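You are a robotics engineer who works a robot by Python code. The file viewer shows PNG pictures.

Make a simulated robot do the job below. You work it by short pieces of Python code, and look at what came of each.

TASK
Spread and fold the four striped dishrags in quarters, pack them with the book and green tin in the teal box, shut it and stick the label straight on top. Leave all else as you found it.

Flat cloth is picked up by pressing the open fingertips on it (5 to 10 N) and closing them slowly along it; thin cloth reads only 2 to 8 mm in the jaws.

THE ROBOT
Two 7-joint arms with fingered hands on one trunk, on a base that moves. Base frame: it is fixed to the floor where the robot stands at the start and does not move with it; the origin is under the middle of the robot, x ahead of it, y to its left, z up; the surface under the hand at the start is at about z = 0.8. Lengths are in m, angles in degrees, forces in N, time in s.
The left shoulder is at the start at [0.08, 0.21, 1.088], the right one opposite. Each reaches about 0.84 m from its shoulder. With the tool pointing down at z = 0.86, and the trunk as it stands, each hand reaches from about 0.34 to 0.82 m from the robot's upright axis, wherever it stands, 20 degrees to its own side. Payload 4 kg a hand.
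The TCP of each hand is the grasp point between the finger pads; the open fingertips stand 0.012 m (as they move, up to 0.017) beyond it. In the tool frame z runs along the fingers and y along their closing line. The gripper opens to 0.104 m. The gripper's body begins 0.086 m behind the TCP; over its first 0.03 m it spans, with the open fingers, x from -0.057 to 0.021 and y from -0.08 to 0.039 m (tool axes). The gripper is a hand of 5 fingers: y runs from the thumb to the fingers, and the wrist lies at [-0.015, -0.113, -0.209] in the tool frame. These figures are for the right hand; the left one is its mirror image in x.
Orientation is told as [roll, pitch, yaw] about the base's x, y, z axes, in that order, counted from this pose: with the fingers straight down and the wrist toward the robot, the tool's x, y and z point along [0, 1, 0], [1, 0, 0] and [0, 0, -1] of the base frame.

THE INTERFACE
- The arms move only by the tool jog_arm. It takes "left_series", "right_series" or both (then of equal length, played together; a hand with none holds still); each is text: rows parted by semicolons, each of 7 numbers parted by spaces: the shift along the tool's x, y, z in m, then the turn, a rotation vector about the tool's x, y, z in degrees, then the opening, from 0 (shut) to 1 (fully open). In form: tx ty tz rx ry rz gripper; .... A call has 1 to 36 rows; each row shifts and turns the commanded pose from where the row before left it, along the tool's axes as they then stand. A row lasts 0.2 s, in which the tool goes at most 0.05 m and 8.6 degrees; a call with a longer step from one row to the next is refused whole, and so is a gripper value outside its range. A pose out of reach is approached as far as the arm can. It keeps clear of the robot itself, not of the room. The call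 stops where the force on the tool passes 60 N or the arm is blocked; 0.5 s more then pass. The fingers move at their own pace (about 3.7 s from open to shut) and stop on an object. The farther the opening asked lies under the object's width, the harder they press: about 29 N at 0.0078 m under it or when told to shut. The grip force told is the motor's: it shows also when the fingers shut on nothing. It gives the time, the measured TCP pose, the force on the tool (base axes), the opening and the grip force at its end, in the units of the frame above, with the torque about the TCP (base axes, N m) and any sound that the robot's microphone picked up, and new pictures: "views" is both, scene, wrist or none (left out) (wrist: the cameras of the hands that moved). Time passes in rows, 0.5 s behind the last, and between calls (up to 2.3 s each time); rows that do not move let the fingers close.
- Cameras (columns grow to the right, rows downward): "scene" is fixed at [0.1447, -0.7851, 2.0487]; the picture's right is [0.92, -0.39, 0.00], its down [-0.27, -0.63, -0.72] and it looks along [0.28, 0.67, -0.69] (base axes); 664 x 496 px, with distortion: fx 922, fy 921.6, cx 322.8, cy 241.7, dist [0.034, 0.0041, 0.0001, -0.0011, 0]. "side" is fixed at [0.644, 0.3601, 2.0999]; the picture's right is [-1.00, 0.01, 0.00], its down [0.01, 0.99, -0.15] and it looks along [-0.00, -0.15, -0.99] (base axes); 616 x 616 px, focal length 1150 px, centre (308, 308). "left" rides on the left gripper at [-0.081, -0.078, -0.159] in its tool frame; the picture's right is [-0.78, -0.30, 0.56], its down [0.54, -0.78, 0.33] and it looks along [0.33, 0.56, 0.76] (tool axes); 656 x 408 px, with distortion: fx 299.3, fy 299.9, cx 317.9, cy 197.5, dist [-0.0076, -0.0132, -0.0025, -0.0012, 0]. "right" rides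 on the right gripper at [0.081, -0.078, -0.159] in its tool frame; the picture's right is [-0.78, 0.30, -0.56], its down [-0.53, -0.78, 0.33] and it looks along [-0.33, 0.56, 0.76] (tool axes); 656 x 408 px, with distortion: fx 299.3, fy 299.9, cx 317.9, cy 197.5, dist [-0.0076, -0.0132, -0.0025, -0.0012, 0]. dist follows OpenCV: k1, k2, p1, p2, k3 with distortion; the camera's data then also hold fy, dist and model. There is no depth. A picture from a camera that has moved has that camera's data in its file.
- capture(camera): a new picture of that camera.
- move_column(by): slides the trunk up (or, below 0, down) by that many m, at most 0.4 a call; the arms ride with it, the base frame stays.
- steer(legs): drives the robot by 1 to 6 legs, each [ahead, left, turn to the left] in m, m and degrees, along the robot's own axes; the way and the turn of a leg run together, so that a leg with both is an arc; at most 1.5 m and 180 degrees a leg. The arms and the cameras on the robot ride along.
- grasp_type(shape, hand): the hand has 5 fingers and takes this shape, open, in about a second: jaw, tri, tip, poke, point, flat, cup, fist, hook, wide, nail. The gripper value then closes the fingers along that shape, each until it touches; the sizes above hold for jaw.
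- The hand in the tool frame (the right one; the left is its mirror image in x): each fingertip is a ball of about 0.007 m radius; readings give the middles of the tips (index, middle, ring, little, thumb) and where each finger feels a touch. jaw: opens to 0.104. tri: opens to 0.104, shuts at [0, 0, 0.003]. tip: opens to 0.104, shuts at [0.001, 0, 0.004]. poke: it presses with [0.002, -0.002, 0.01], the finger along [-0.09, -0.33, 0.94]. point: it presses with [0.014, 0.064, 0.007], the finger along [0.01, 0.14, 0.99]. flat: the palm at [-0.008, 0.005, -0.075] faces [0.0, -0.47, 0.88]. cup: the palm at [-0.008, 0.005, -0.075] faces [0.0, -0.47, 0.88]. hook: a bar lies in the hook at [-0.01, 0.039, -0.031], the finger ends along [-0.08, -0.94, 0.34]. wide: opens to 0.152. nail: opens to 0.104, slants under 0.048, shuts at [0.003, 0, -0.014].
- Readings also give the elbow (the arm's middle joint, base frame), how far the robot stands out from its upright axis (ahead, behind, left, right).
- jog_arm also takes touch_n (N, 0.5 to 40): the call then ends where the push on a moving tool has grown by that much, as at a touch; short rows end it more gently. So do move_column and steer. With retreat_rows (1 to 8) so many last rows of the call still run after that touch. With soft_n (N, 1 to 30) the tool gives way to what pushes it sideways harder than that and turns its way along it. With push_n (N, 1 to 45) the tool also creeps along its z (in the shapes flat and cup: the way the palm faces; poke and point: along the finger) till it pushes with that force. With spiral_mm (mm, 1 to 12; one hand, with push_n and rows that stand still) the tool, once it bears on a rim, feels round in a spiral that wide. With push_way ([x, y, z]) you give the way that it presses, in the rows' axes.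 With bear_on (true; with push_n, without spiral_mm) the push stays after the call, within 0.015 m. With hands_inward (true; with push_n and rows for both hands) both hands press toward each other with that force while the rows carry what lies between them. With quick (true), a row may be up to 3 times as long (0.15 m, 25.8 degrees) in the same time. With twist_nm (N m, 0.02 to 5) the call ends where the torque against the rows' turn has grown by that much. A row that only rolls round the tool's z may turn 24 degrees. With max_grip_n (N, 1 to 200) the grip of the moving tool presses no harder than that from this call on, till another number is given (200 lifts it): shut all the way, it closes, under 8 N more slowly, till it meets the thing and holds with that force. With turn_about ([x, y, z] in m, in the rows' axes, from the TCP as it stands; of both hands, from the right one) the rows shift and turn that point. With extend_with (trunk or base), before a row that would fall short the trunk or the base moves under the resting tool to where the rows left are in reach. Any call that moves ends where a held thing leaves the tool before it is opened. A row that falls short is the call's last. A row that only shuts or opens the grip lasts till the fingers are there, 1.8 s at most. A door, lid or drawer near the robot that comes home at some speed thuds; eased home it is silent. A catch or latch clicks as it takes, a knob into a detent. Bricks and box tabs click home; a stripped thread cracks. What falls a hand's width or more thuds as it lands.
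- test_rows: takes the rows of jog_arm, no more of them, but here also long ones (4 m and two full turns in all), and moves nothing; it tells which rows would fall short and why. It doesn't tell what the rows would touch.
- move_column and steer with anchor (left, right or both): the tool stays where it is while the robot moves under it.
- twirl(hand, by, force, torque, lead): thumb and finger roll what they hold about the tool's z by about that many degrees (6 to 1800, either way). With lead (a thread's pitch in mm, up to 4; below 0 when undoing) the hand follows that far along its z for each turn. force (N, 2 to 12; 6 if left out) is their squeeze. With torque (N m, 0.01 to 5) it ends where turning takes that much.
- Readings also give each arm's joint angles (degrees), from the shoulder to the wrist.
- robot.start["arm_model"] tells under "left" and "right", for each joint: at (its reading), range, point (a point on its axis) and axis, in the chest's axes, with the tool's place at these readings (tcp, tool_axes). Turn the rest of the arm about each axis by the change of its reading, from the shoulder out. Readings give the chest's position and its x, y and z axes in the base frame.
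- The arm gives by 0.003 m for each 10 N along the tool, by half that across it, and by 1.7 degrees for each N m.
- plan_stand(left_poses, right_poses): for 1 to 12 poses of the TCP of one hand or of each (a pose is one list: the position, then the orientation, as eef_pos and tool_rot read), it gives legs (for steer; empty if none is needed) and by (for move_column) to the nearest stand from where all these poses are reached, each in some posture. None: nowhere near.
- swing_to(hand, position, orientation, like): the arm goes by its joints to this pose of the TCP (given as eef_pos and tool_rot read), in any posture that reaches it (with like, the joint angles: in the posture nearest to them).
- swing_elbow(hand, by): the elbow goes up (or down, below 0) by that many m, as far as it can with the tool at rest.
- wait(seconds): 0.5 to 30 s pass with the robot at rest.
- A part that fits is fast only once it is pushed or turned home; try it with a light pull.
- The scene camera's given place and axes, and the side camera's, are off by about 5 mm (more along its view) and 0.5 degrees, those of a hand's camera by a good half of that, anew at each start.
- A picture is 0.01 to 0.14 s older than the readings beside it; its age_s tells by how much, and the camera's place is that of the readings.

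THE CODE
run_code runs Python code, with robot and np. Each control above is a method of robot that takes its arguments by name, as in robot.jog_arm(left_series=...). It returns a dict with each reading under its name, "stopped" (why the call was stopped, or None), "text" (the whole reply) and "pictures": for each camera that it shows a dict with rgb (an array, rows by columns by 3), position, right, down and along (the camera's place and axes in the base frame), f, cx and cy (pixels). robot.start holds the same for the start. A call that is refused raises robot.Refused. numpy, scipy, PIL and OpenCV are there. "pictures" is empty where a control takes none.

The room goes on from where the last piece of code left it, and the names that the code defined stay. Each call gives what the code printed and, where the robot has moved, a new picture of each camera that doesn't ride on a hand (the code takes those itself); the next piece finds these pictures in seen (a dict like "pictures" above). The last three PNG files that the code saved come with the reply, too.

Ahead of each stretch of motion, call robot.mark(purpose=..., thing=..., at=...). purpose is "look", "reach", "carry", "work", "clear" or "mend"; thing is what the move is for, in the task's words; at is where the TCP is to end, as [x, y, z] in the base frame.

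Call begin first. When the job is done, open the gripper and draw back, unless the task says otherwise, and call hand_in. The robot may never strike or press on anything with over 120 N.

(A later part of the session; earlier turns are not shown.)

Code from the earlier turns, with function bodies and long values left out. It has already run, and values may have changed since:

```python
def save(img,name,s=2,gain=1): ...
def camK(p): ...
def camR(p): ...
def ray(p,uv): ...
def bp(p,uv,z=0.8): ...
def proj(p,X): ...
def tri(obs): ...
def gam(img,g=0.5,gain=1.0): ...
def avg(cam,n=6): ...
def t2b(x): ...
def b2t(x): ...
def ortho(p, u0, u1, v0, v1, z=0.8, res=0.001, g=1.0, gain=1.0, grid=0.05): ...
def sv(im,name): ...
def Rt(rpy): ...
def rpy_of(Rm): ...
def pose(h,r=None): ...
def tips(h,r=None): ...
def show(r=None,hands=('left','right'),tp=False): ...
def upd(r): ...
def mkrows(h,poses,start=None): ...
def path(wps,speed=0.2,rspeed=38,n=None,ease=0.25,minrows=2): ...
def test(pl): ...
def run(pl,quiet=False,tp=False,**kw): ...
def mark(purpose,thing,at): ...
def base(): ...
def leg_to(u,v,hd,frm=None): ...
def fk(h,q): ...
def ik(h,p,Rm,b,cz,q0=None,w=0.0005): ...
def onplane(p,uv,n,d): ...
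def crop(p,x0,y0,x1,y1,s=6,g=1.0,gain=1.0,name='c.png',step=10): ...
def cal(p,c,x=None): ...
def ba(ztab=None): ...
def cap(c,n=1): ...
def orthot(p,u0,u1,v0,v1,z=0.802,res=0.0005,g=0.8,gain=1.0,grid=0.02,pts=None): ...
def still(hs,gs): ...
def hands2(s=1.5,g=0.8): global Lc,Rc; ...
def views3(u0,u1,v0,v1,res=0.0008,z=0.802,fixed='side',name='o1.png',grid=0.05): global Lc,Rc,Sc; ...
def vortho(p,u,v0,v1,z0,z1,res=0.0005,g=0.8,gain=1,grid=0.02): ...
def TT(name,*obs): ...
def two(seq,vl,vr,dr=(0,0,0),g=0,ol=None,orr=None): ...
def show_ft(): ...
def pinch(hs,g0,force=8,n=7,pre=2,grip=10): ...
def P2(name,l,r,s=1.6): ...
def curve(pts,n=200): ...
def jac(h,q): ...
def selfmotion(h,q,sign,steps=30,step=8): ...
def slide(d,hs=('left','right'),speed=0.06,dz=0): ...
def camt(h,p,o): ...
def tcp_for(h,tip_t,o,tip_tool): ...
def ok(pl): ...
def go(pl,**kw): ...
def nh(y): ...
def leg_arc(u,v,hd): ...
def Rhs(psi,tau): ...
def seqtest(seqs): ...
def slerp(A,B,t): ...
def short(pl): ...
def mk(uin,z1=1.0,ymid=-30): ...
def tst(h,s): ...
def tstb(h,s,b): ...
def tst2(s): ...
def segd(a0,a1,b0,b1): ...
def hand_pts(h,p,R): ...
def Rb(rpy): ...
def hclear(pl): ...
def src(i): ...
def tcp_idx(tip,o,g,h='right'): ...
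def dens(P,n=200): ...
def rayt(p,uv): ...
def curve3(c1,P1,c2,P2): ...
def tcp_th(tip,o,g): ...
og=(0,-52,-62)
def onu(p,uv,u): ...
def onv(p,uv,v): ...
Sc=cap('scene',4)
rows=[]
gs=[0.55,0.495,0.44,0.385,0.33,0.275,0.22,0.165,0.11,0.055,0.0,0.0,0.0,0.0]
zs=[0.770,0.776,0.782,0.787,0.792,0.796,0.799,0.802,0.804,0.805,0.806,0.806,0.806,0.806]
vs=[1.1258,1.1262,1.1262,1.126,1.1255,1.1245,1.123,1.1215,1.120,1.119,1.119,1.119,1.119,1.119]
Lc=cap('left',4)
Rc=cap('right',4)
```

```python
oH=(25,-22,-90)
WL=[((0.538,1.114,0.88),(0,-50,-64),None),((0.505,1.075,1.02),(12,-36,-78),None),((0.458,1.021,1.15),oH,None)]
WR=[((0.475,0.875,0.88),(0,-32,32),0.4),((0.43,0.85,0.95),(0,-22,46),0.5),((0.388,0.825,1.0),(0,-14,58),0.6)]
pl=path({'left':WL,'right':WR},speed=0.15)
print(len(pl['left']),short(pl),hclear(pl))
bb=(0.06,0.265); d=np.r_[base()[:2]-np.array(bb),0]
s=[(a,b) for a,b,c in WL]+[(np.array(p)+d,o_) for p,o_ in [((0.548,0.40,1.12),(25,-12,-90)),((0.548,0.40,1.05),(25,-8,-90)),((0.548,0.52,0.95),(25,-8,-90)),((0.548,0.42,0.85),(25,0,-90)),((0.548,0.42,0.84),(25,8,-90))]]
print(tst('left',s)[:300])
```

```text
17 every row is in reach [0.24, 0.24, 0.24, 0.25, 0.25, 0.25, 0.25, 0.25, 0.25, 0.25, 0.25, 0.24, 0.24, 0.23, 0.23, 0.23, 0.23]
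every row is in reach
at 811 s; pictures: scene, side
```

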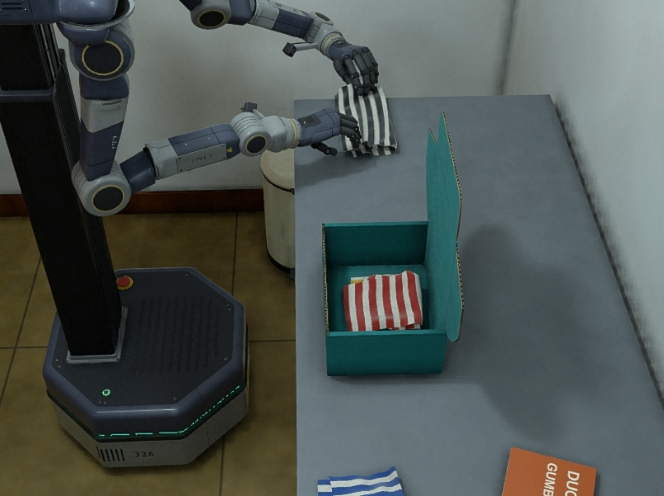

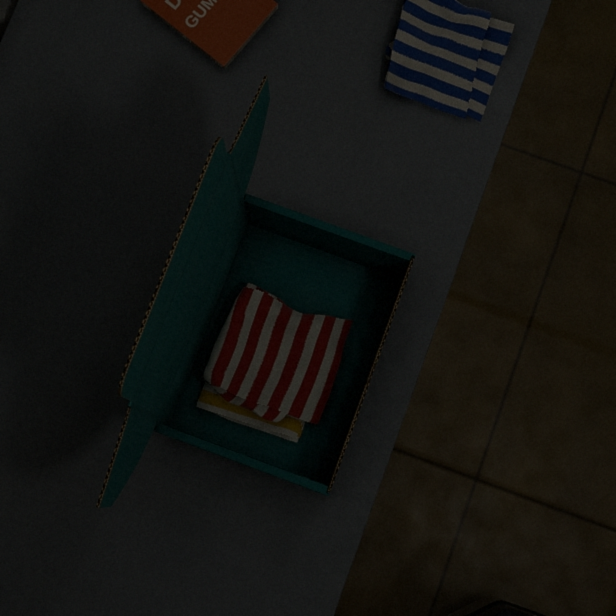

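```python
p,R_=pose('left')
r=go({'left':[(p+[0,0.001,0.004],R_,0.0),(p+[0,0.001,0.008],R_,0.0),(p+[0,0.001,0.010],R_,0.0),(p+[0,0.001,0.011],R_,0.0)]},tp=True,max_grip_n=12)
if r['left_grip_force']>8:
    pl=path({'left':WL,'right':WR},speed=0.15)
    mark('carry','black dishrag into the teal box',WL[-1][0])
    r=go(pl,tp=True)
hands2(1.5)
Sc=cap('scene',4); crop(Sc,270,0,400,130,s=6,g=0.7,name='c2.png');
```

```text
t 812.2 stopped: None | base [-0.0021  0.8758] 0.9 chest z 1.2303
  left [0.5439 1.1177 0.8248] [  0.4 -51.9 -62.2] F [-3.3  1.2  0.3] w 0.0067 gf 5.1 q [  43   39  -38   27  117  -87 -118] elb [0.19 1.22 0.99]
    tips [[0.5413, 1.1086, 0.8287], [0.557, 1.1165, 0.8286], [0.5693, 1.1296, 0.8272], [0.5791, 1.1436, 0.8365], [0.5422, 1.1224, 0.8182]]
  > left joints allow a turn about the tool's z of: [20.0, -260.0]
at 812 s; pictures: scene, side, hands.png, c2.png
```

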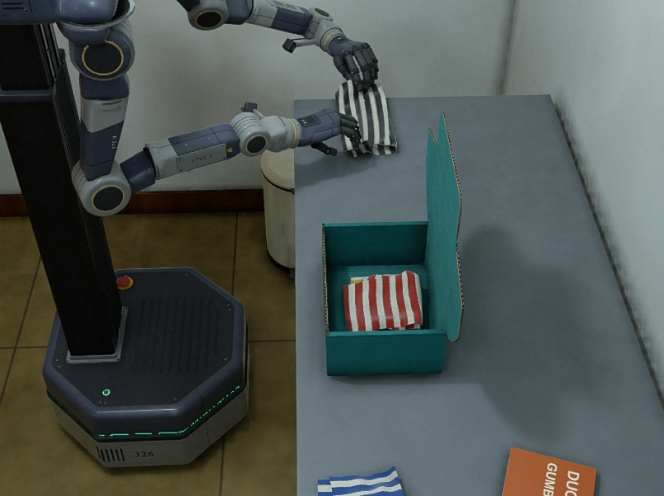

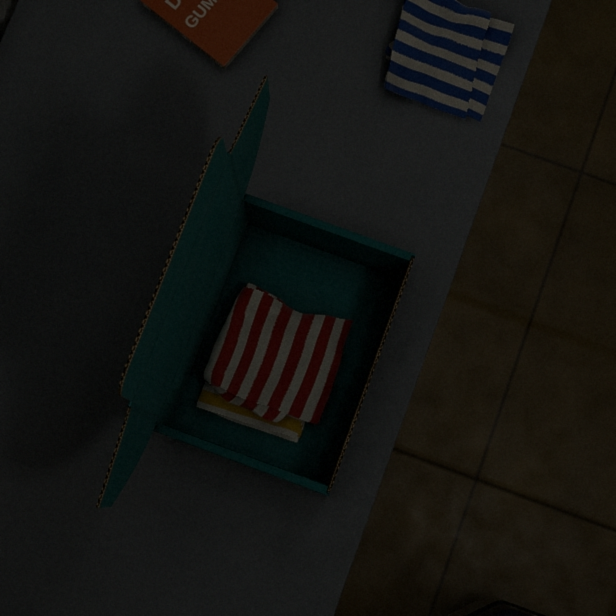

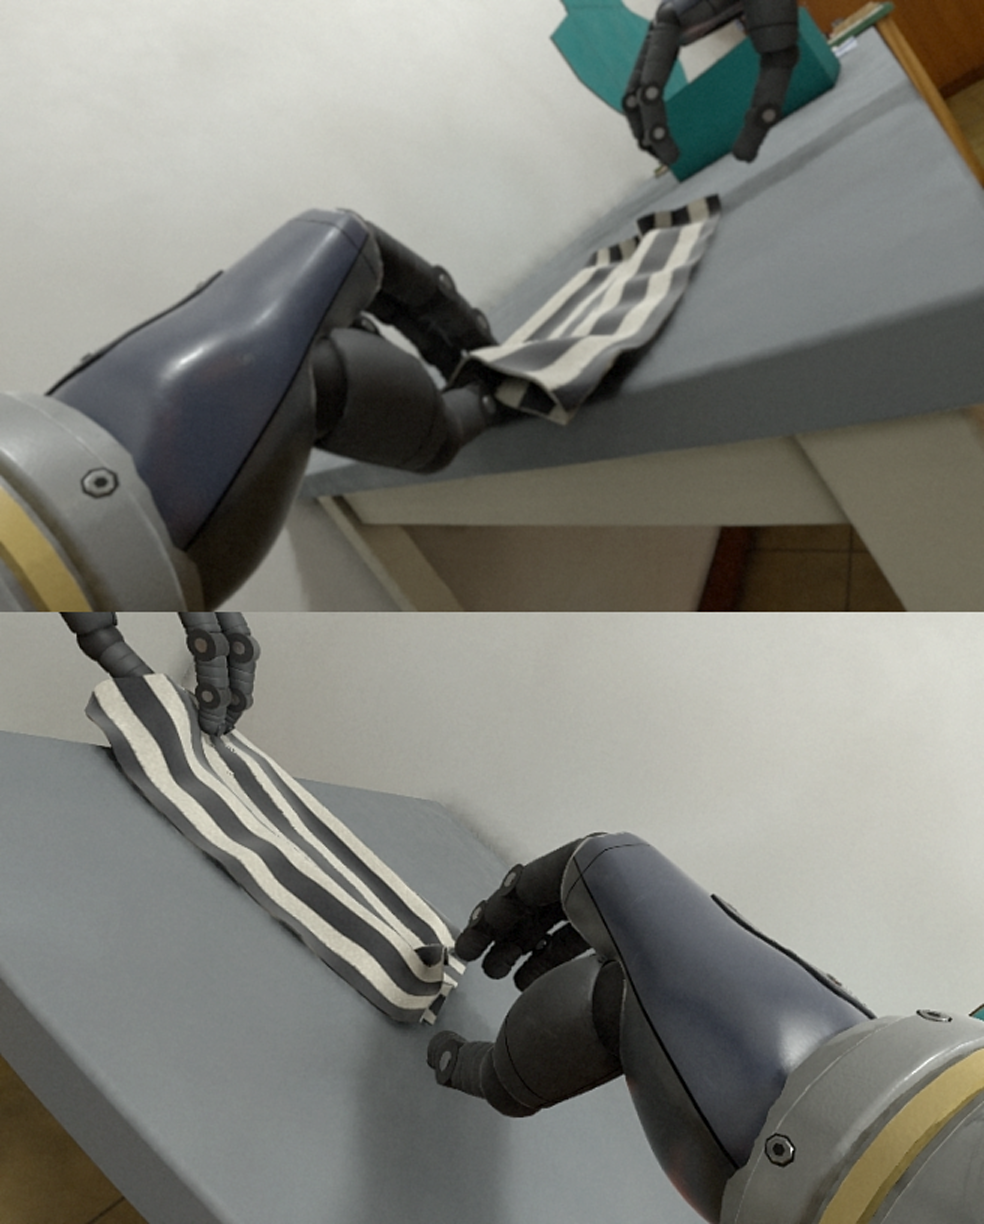

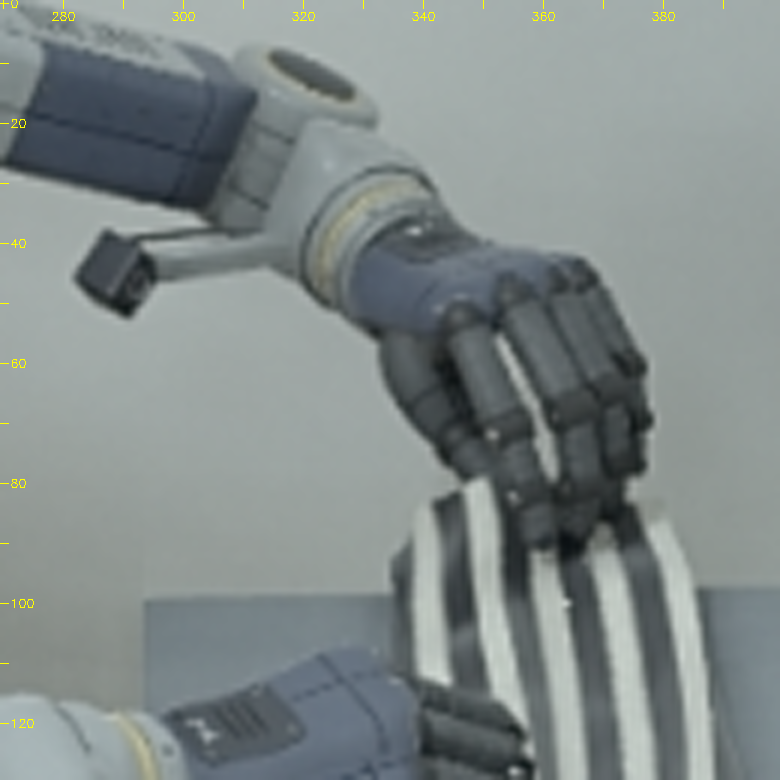

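```python
pl=path({'left':WL,'right':WR},speed=0.14)
mark('carry','black dishrag into the teal box',WL[-1][0])
r=go(pl,tp=True,max_grip_n=12)
hands2(1.5)
Sc=cap('scene',4); crop(Sc,270,0,400,130,s=6,g=0.7,name='c2.png');
```

```text
t 816.0 stopped: None | base [-0.0021  0.8758] 0.9 chest z 1.23
  left [0.4585 1.0214 1.1508] [ 25.  -22.2 -89.9] F [-2.8  0.9  0.4] w 0.0067 gf 5.5 q [ 53  59 -44 105  99 -83 -54] elb [0.21 1.3  1.06]
    tips [[0.4537, 1.0126, 1.1485], [0.4699, 1.0152, 1.155], [0.4838, 1.0235, 1.1629], [0.4926, 1.0277, 1.1798], [0.4585, 1.0277, 1.1463]]
  right [0.3881 0.8242 1.0003] [  0.  -14.1  57.8] F [ 0.9  0.1 -1.6] w 0.0616 gf 0.1 q [  -5   14    4  126   40 -102  -33] elb [0.13 0.68 0.93]
    tips [[0.4039, 0.8594, 1.0062], [0.4177, 0.8503, 1.0052], [0.4319, 0.8419, 1.0097], [0.4435, 0.8335, 1.0226], [0.3689, 0.7925, 0.9879]]
  > left joints allow a turn about the tool's z of: [150.0, -180.0]
  > right joints allow a turn about the tool's z of: [90.0, -200.0]
at 818 s; pictures: scene, side, hands.png, c2.png
```

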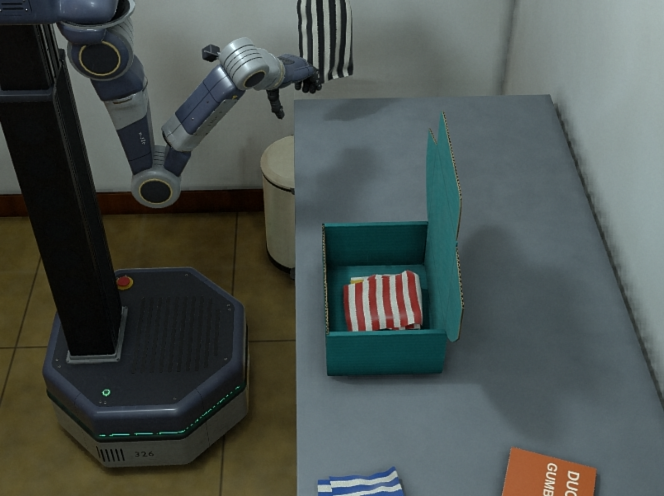

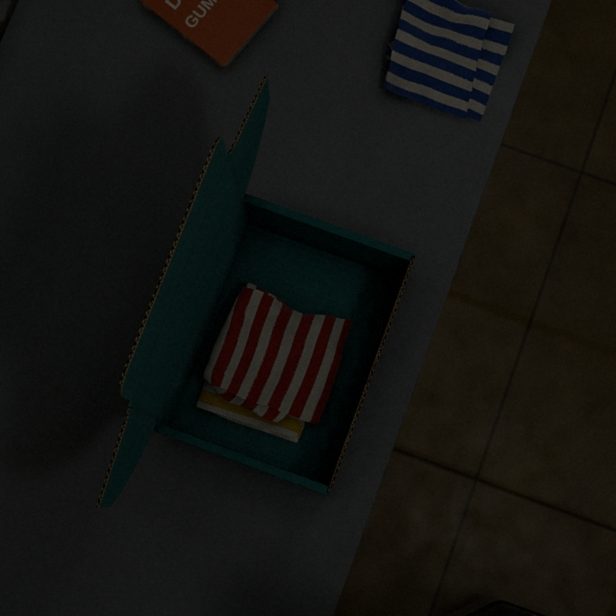

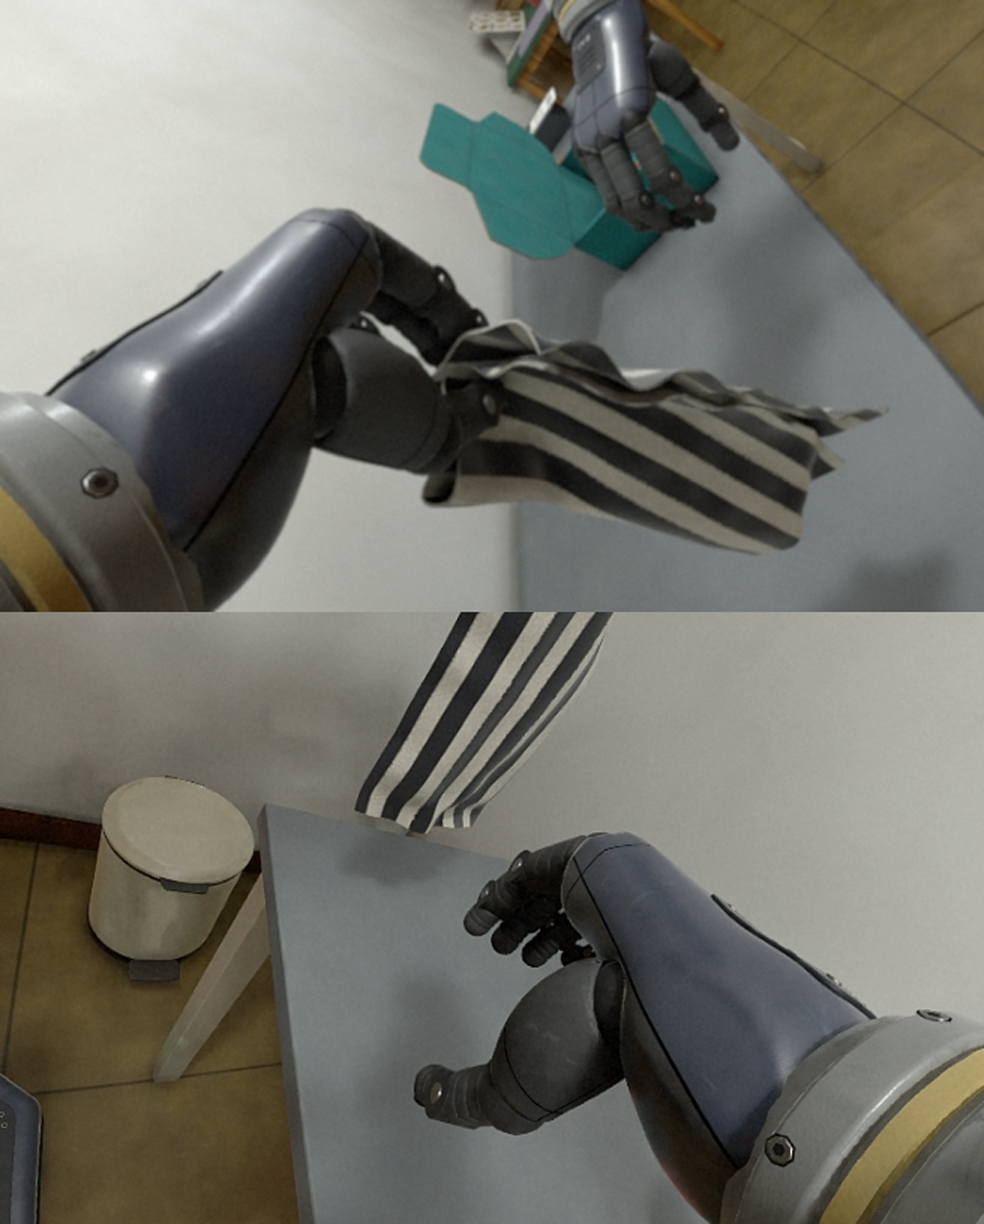

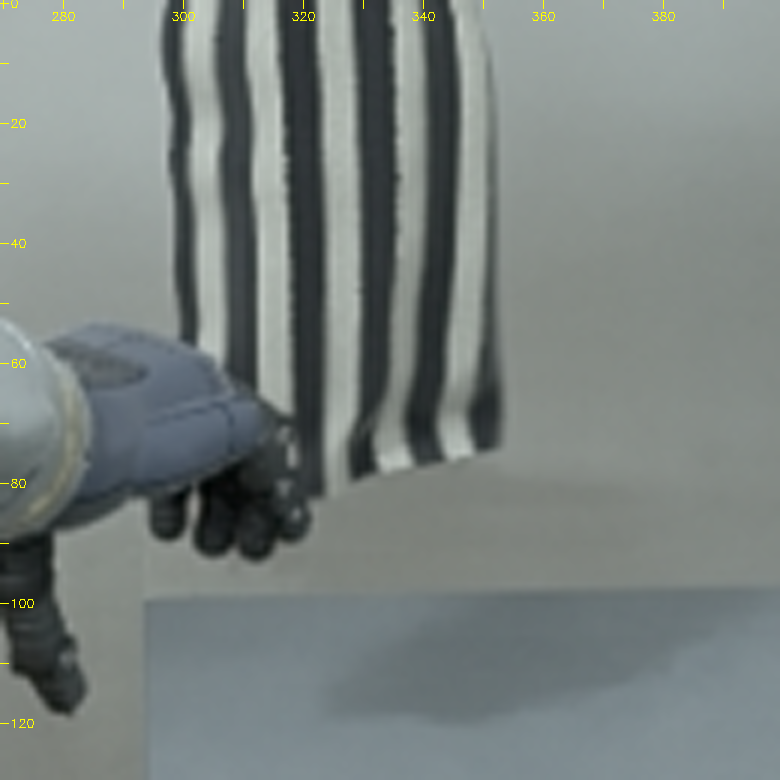

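```python
a=TT('near',(Lc,(592,272)),(Rc,(236,132)))
b=TT('far',(Sc,(353,74)),(Rc,(314,143)))
c=TT('far2',(Lc,(531,362)),(Rc,(314,143)))
if min(a[2],b[2],c[2])>0.915:
    mark('carry','black dishrag into the teal box',(0.52,0.41,1.15))
    r=upd(robot.steer(legs=[leg_arc(0.06,0.265,0)])); show()
    hands2(1.5)
```

```text
near [0.402  0.9982 0.9221] [[1.8, -0.2], [1.1, 0.2]]
far [0.522  1.0181 0.9246] [[-0.2, 1.3], [0.9, -1.8]]
far2 [0.5138 1.0304 0.906 ] [[-23.3, -5.0], [-13.7, -1.6]]
at 818 s; pictures: none, as the robot has not moved
```

```python
mark('carry','black dishrag into the teal box',(0.52,0.41,1.15))
r=upd(robot.steer(legs=[leg_arc(0.06,0.265,0)])); show()
hands2(1.5)
Sd=cap('side',4); crop(Sd,100,150,450,520,s=2.5,g=0.6,gain=2.5,name='c1.png')
Sc=cap('scene',3); crop(Sc,290,100,490,380,s=3.5,name='c2.png')
```

```text
t 821.5 stopped: None | base [0.0613 0.2716] 0.4 chest z 1.23
  left [0.5257 0.4101 1.1506] [ 24.9 -22.3 -90.3] F [-1.9  2.4  0.6] w 0.0067 gf 5.2 q [ 53  59 -44 105  99 -83 -54] elb [0.28 0.69 1.06]
  right [0.4539 0.2134 1.    ] [  0.  -14.1  57.3] F [ 0.5  0.8 -1.6] w 0.0616 gf 0.0 q [  -5   14    4  126   40 -102  -33] elb [0.2  0.07 0.93]
at 824 s; pictures: scene, side, hands.png, c1.png, c2.png
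```

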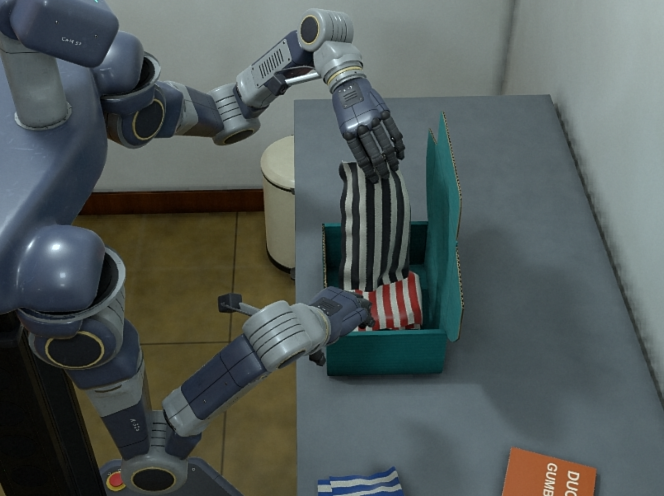

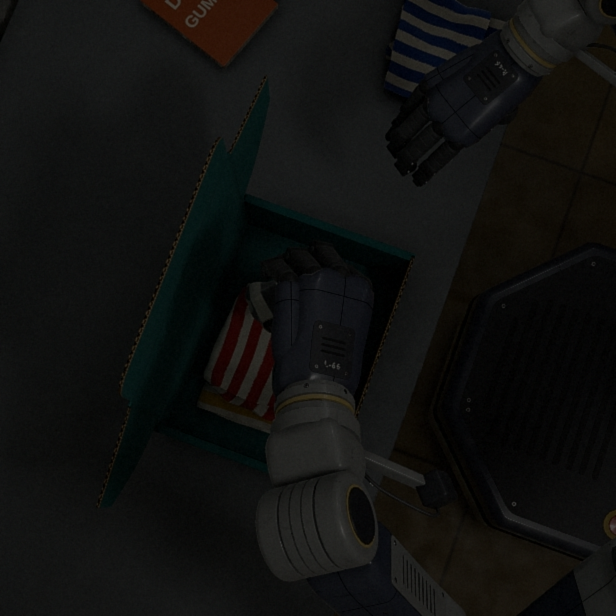

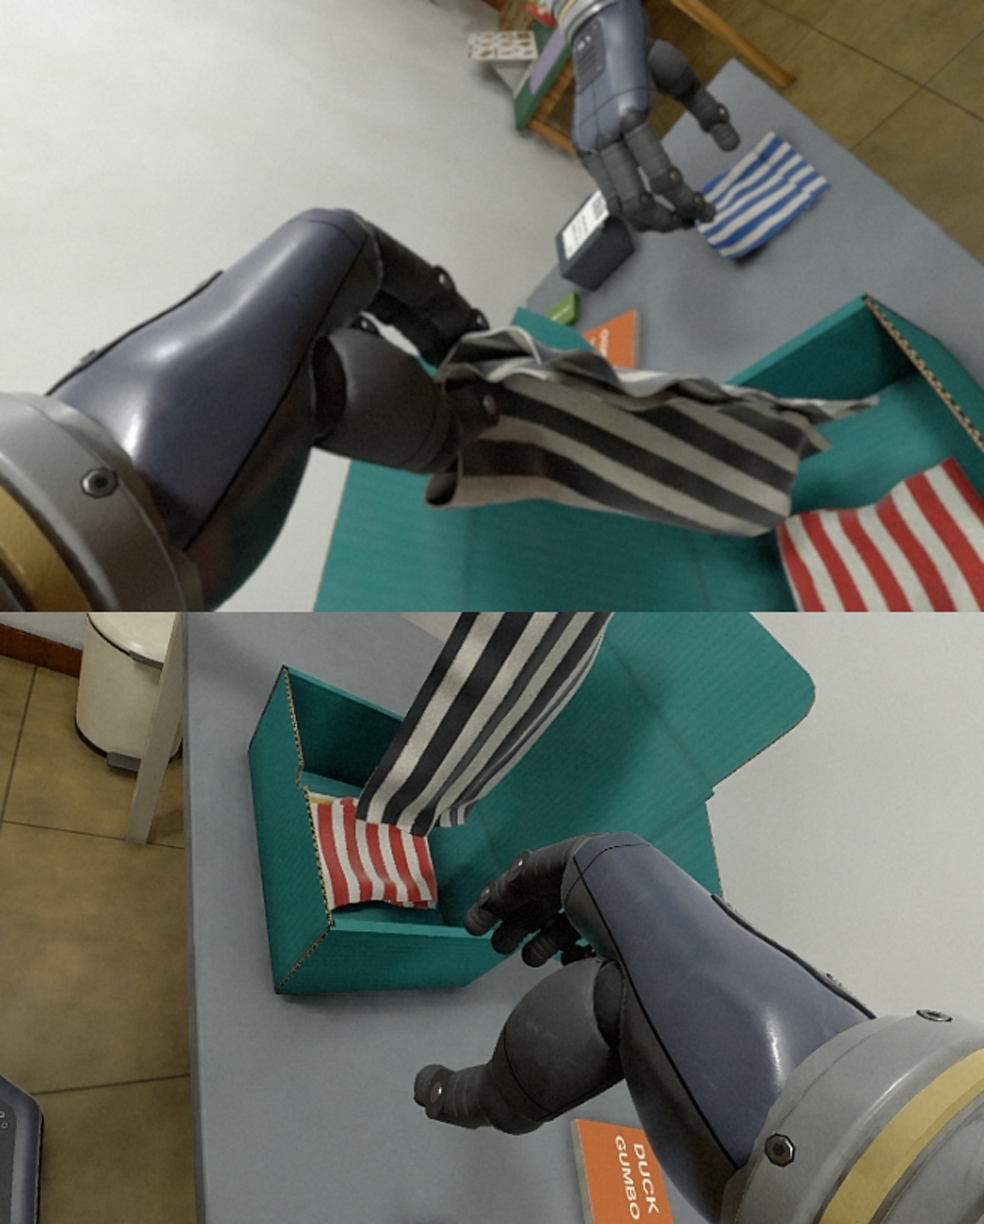

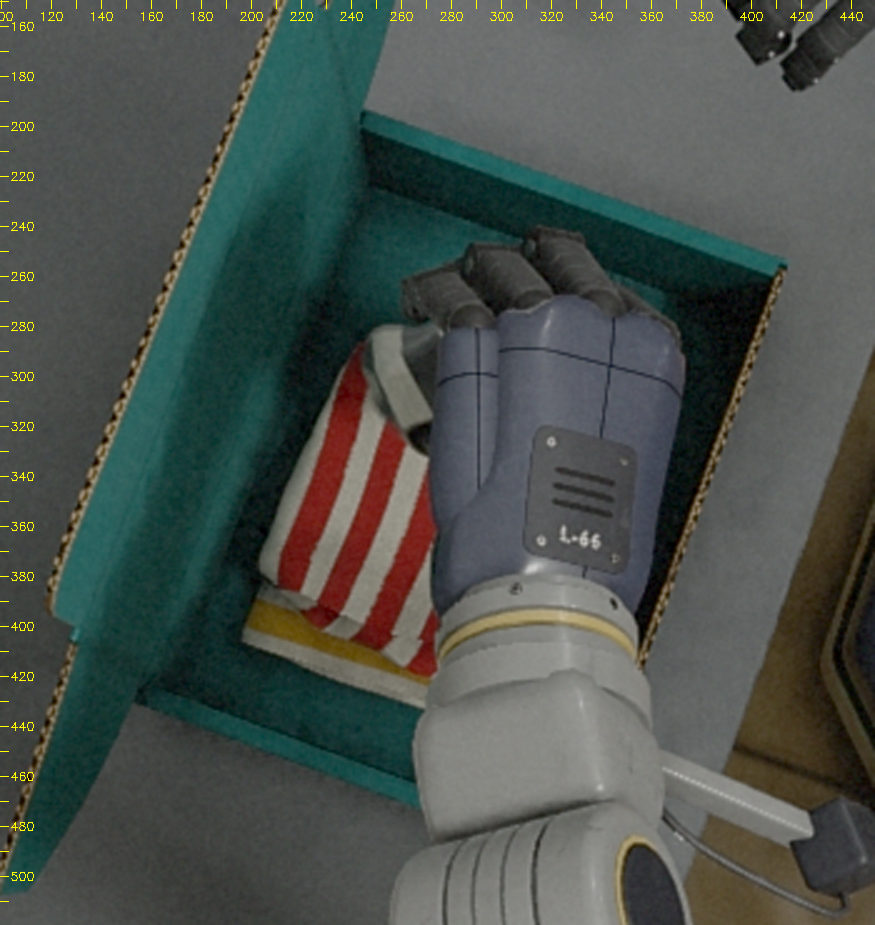

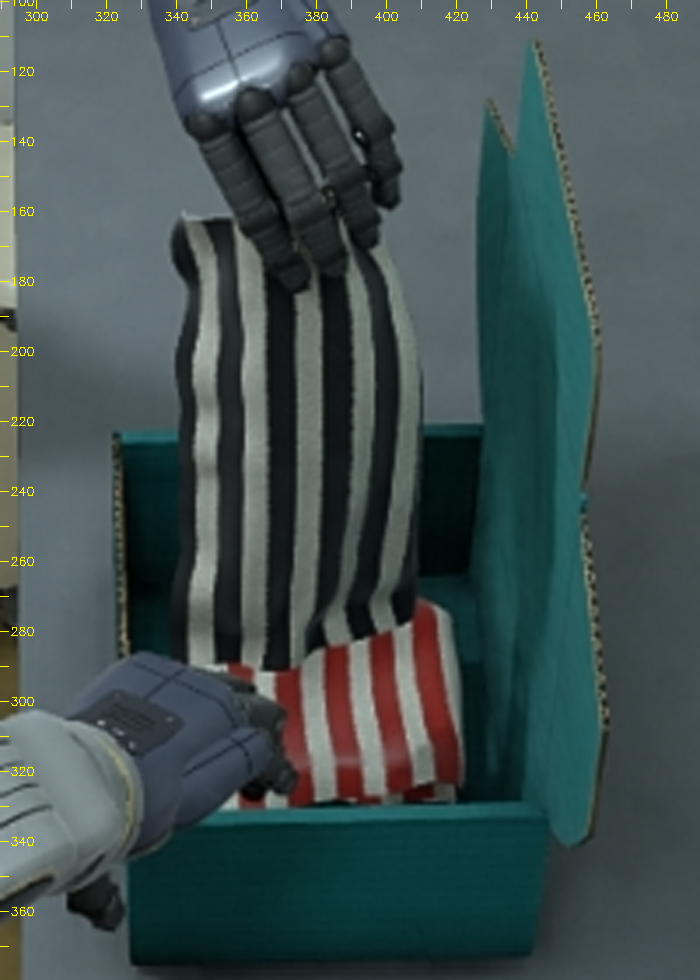

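```python
Llabel=Lc; Rbook=Rc
pl=path({'left':[((0.543,0.404,1.10),(25,-14,-91),None),((0.545,0.408,1.052),(25,-10,-92),None),((0.545,0.447,1.028),(25,-8,-92),None),((0.545,0.492,0.988),(25,-8,-91),None),((0.545,0.524,0.945),(25,-8,-90),None)]},speed=0.10)
print(len(pl['left']),short(pl),hclear(pl))
if ok(pl):
    mark('work','fold black dishrag in quarters, in the teal box',(0.545,0.524,0.945))
    r=go(pl,tp=True)
    hands2(1.5)
    views3(0.43,0.66,0.30,0.58,res=0.0005,z=0.824,fixed='scene',grid=0.02)
```

```text
18 every row is in reach [0.23, 0.23, 0.22, 0.22, 0.21, 0.21, 0.22, 0.22, 0.23, 0.25, 0.26, 0.27, 0.28, 0.29, 0.3, 0.31, 0.31, 0.31]
t 827.4 stopped: None | base [0.0613 0.2715] 0.4 chest z 1.2297
  left [0.5449 0.5242 0.9446] [ 25.1  -8.1 -90. ] F [-1.8  1.5  1.2] w 0.0067 gf 5.1 q [ 68  42 -59  92  83 -86 -91] elb [0.19 0.67 1.  ]
    tips [[0.5401, 0.5163, 0.9403], [0.5563, 0.5171, 0.9472], [0.5702, 0.5233, 0.9569], [0.579, 0.5232, 0.9743], [0.5449, 0.5314, 0.9418]]
  > left joints allow a turn about the tool's z of: [140.0, -150.0]
at 827 s; pictures: scene, side, hands.png, o1.png
```

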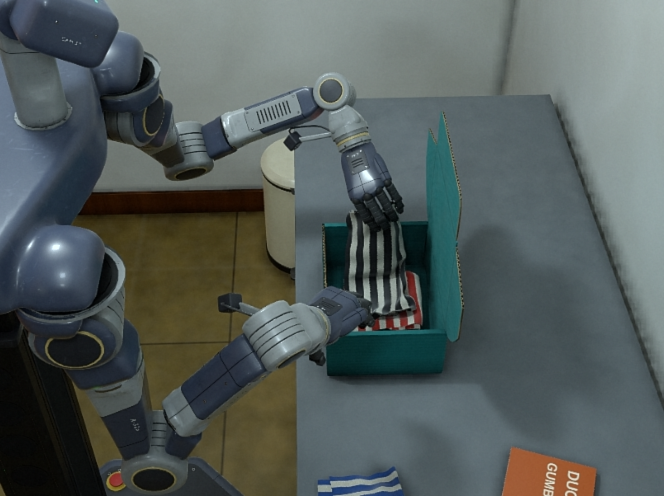

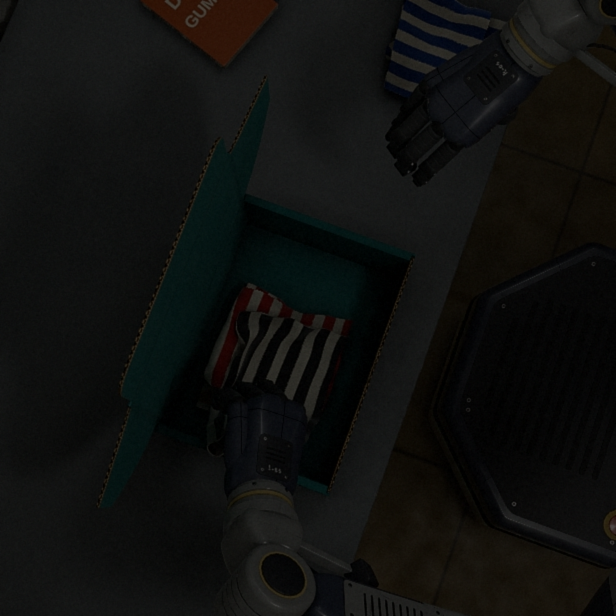

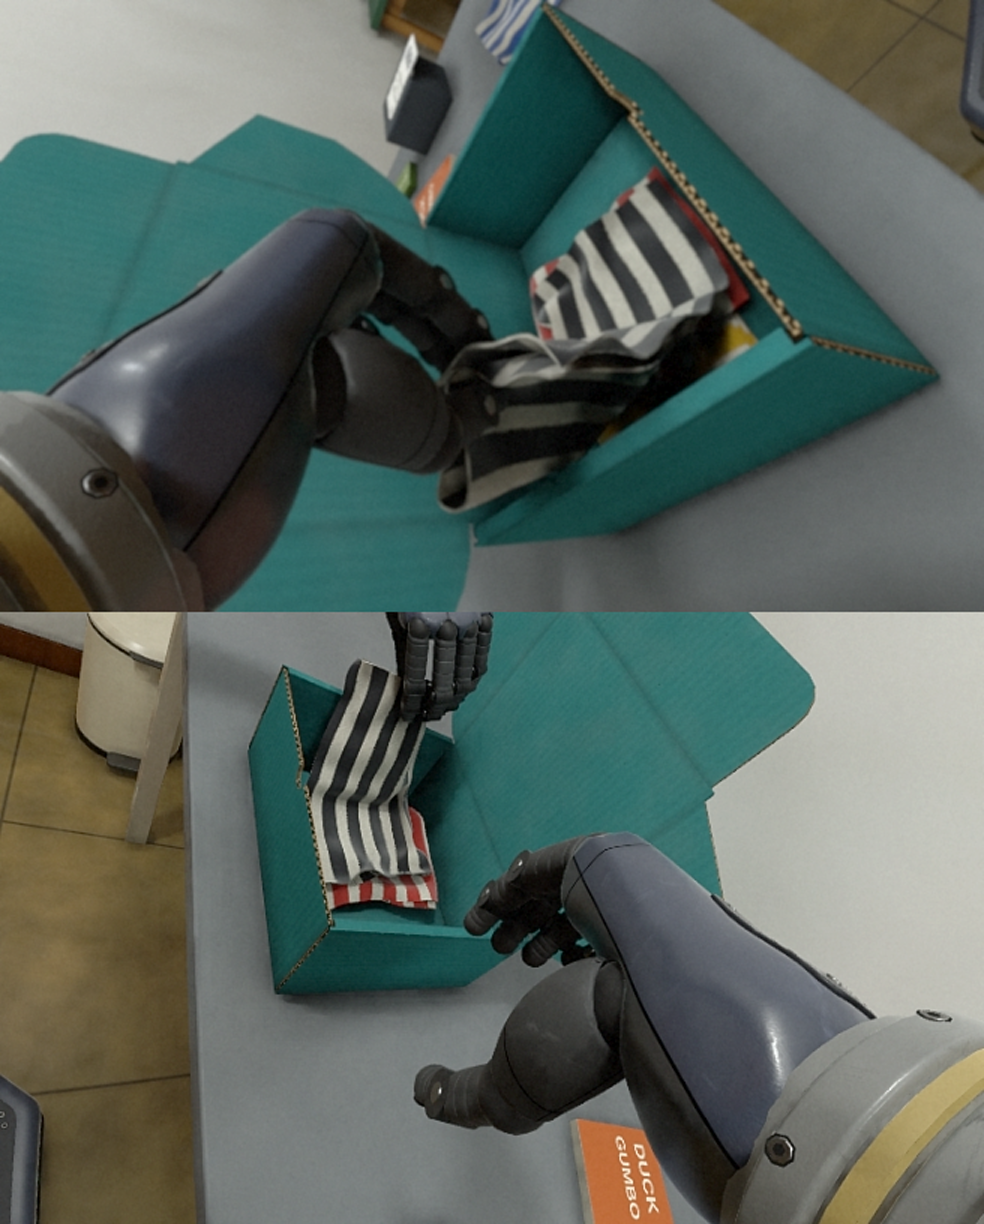

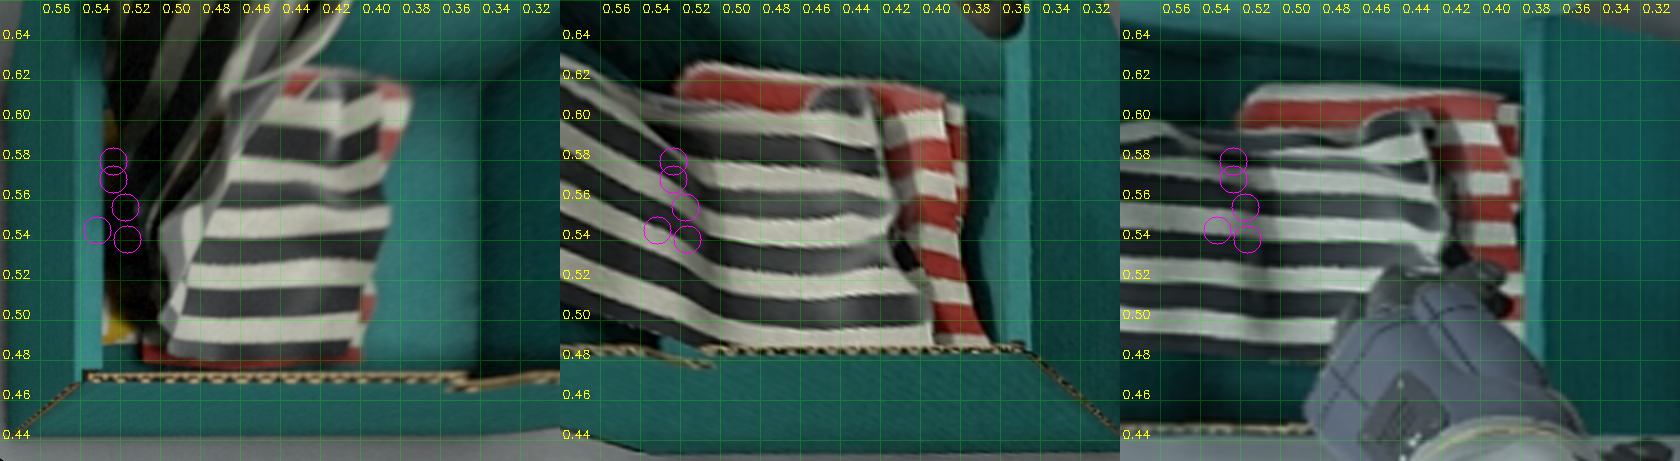

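```python
pl=path({'left':[((0.544,0.522,0.925),(25,-5,-90),None),((0.544,0.478,0.902),(25,2,-90),None),((0.544,0.440,0.872),(25,10,-90),None),((0.544,0.432,0.850),(25,14,-90),None)]},speed=0.08)
print(len(pl['left']),short(pl),hclear(pl)[-1], camt('left',pl['left'][-1][0],pl['left'][-1][1]))
if ok(pl):
    r=go(pl,tp=True)
    hands2(1.5)
    views3(0.43,0.66,0.30,0.58,res=0.0005,z=0.83,fixed='scene',grid=0.02)
```

```text
12 every row is in reach 0.22 [0.4034 0.4811 0.9755]
t 830.8 stopped: None | base [0.0613 0.2715] 0.4 chest z 1.2298
  left [0.5447 0.4335 0.8506] [ 24.9  14.1 -89.9] F [-2.8  1.5  0.1] w 0.0067 gf 5.5 q [ 57  36 -78  98  48 -74 -75] elb [0.22 0.63 0.98]
    tips [[0.54, 0.4277, 0.8436], [0.5562, 0.426, 0.8503], [0.5701, 0.428, 0.8616], [0.579, 0.4214, 0.8776], [0.5448, 0.4412, 0.8507]]
  > left joints allow a turn about the tool's z of: [130.0, -170.0]
at 831 s; pictures: scene, side, hands.png, o1.png
```

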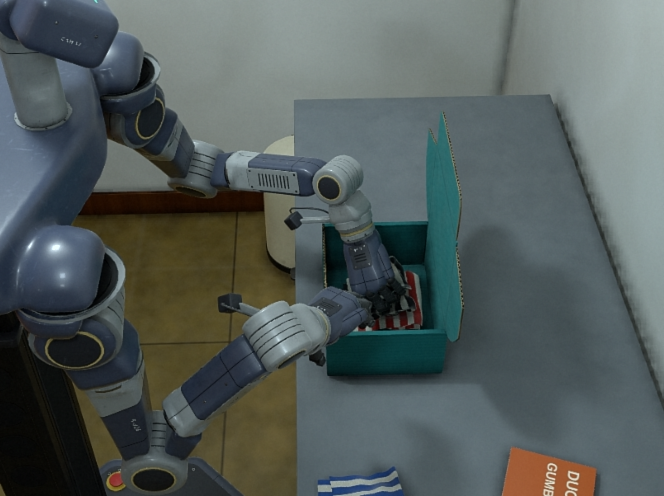

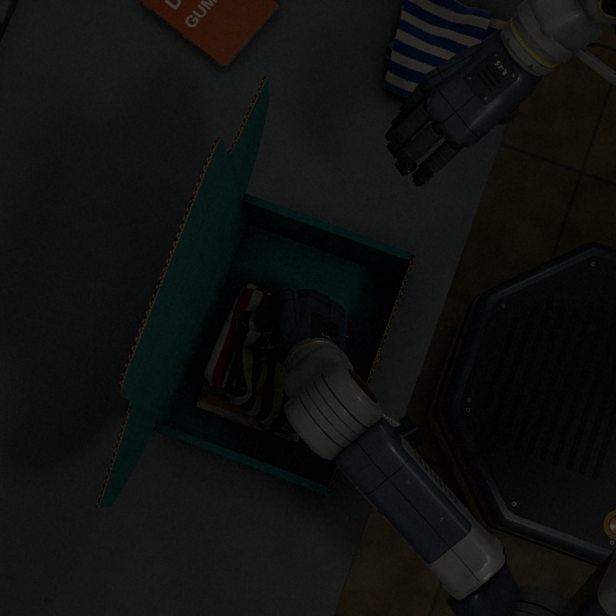

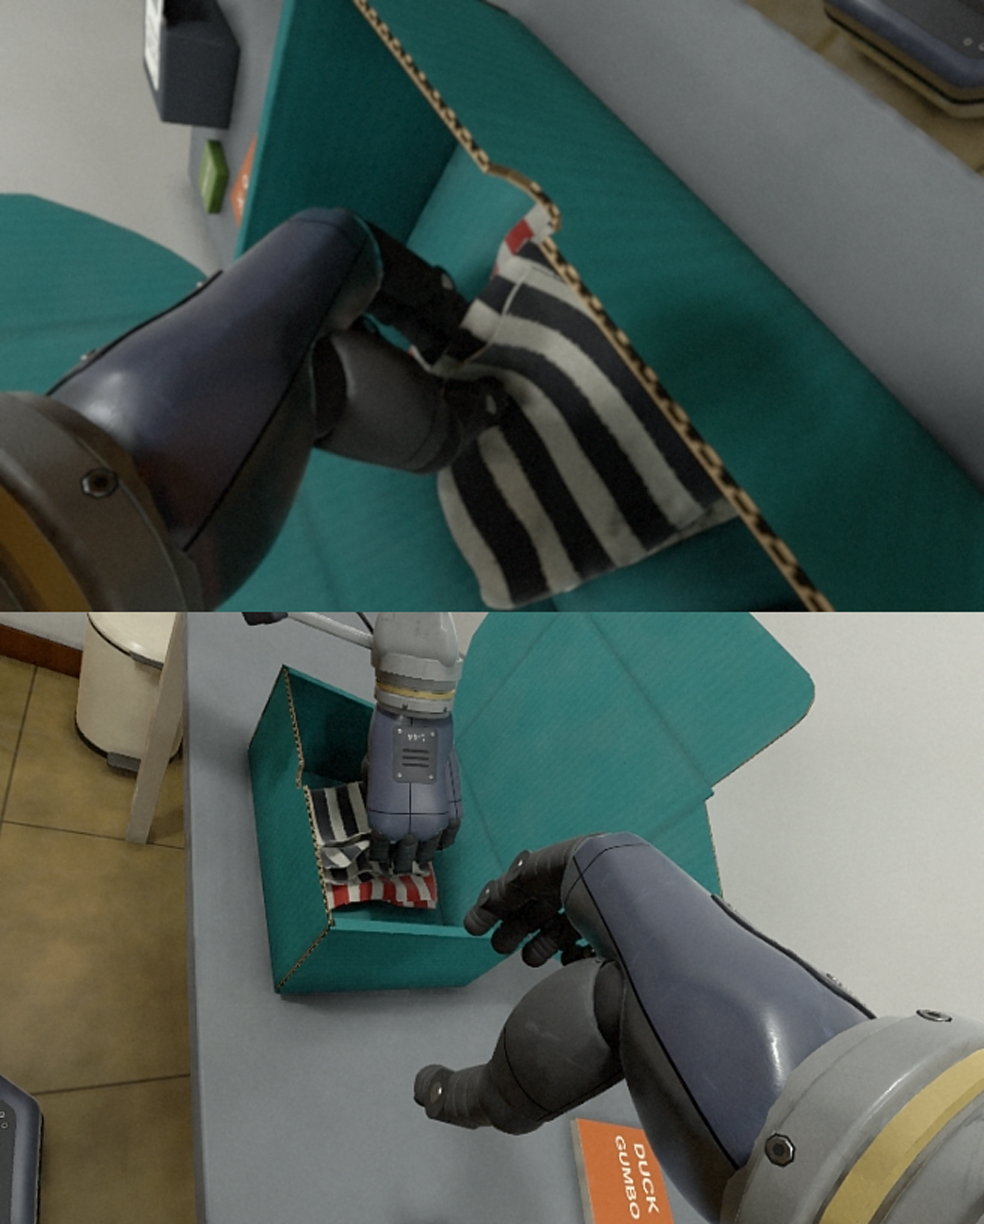

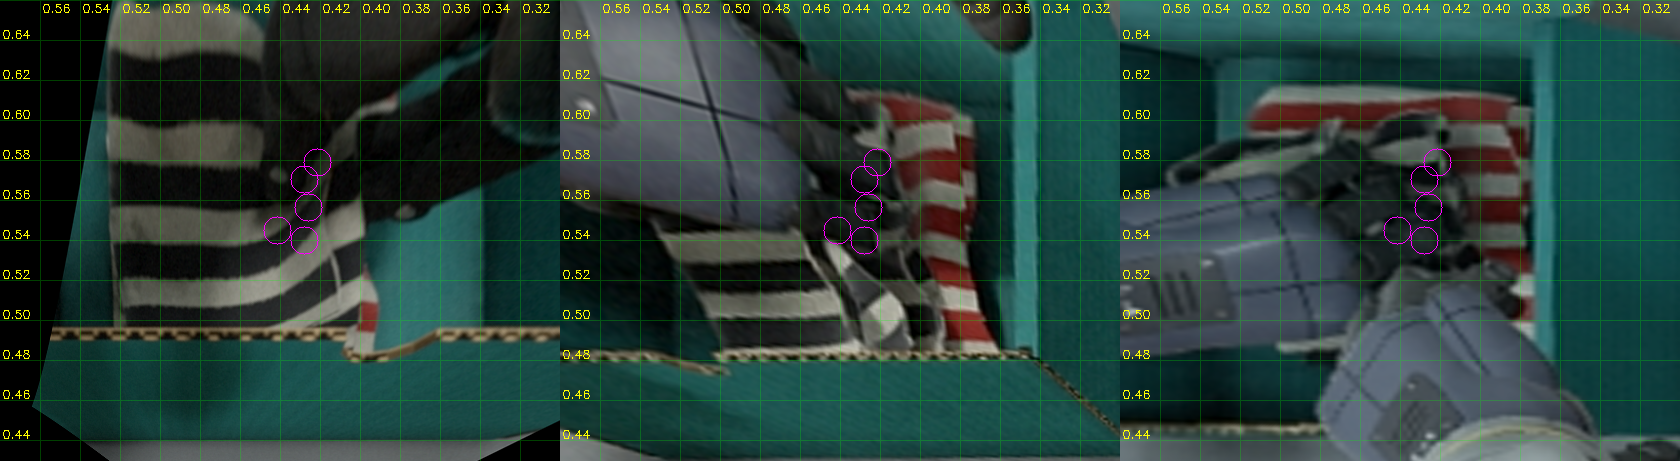

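```python
R_=Rt((25,14,-90))
rows=[((0.5445,0.427,0.849),0.0),((0.5445,0.422,0.848),0.0),((0.5445,0.419,0.849),0.13),((0.5445,0.413,0.851),0.19),((0.5445,0.407,0.853),0.25),((0.5445,0.401,0.856),0.31),((0.5445,0.396,0.862),0.35),((0.5445,0.394,0.874),0.35)]
rows=[(np.array(p),R_,g) for p,g in rows]
mark('clear','black dishrag',(0.50,0.45,0.99))
r=go({'left':rows},quiet=True)
pl=path({'left':[((0.538,0.40,0.93),(18,6,-88),0.4),((0.49,0.42,1.0),(6,-4,-80),0.45)]},speed=0.13)
r=go(pl,tp=True)
hands2(1.5)
views3(0.43,0.66,0.30,0.58,res=0.0005,z=0.835,fixed='scene',grid=0.02)
```

```text
t 834.9 stopped: None | base [0.0613 0.2715] 0.4 chest z 1.2303
  left [0.4897 0.4215 1.0003] [  6.1  -4.2 -80. ] F [-1.9  1.2  0.6] w 0.0451 gf 0.0 q [ 52  46 -55 107  76 -95 -46] elb [0.25 0.65 1.01]
    tips [[0.4892, 0.3912, 0.9977], [0.5065, 0.3939, 0.9989], [0.5228, 0.3963, 1.006], [0.5355, 0.398, 1.0188], [0.4842, 0.4518, 0.9958]]
  > left joints allow a turn about the tool's z of: [160.0, -100.0]
at 835 s; pictures: scene, side, hands.png, o1.png
```

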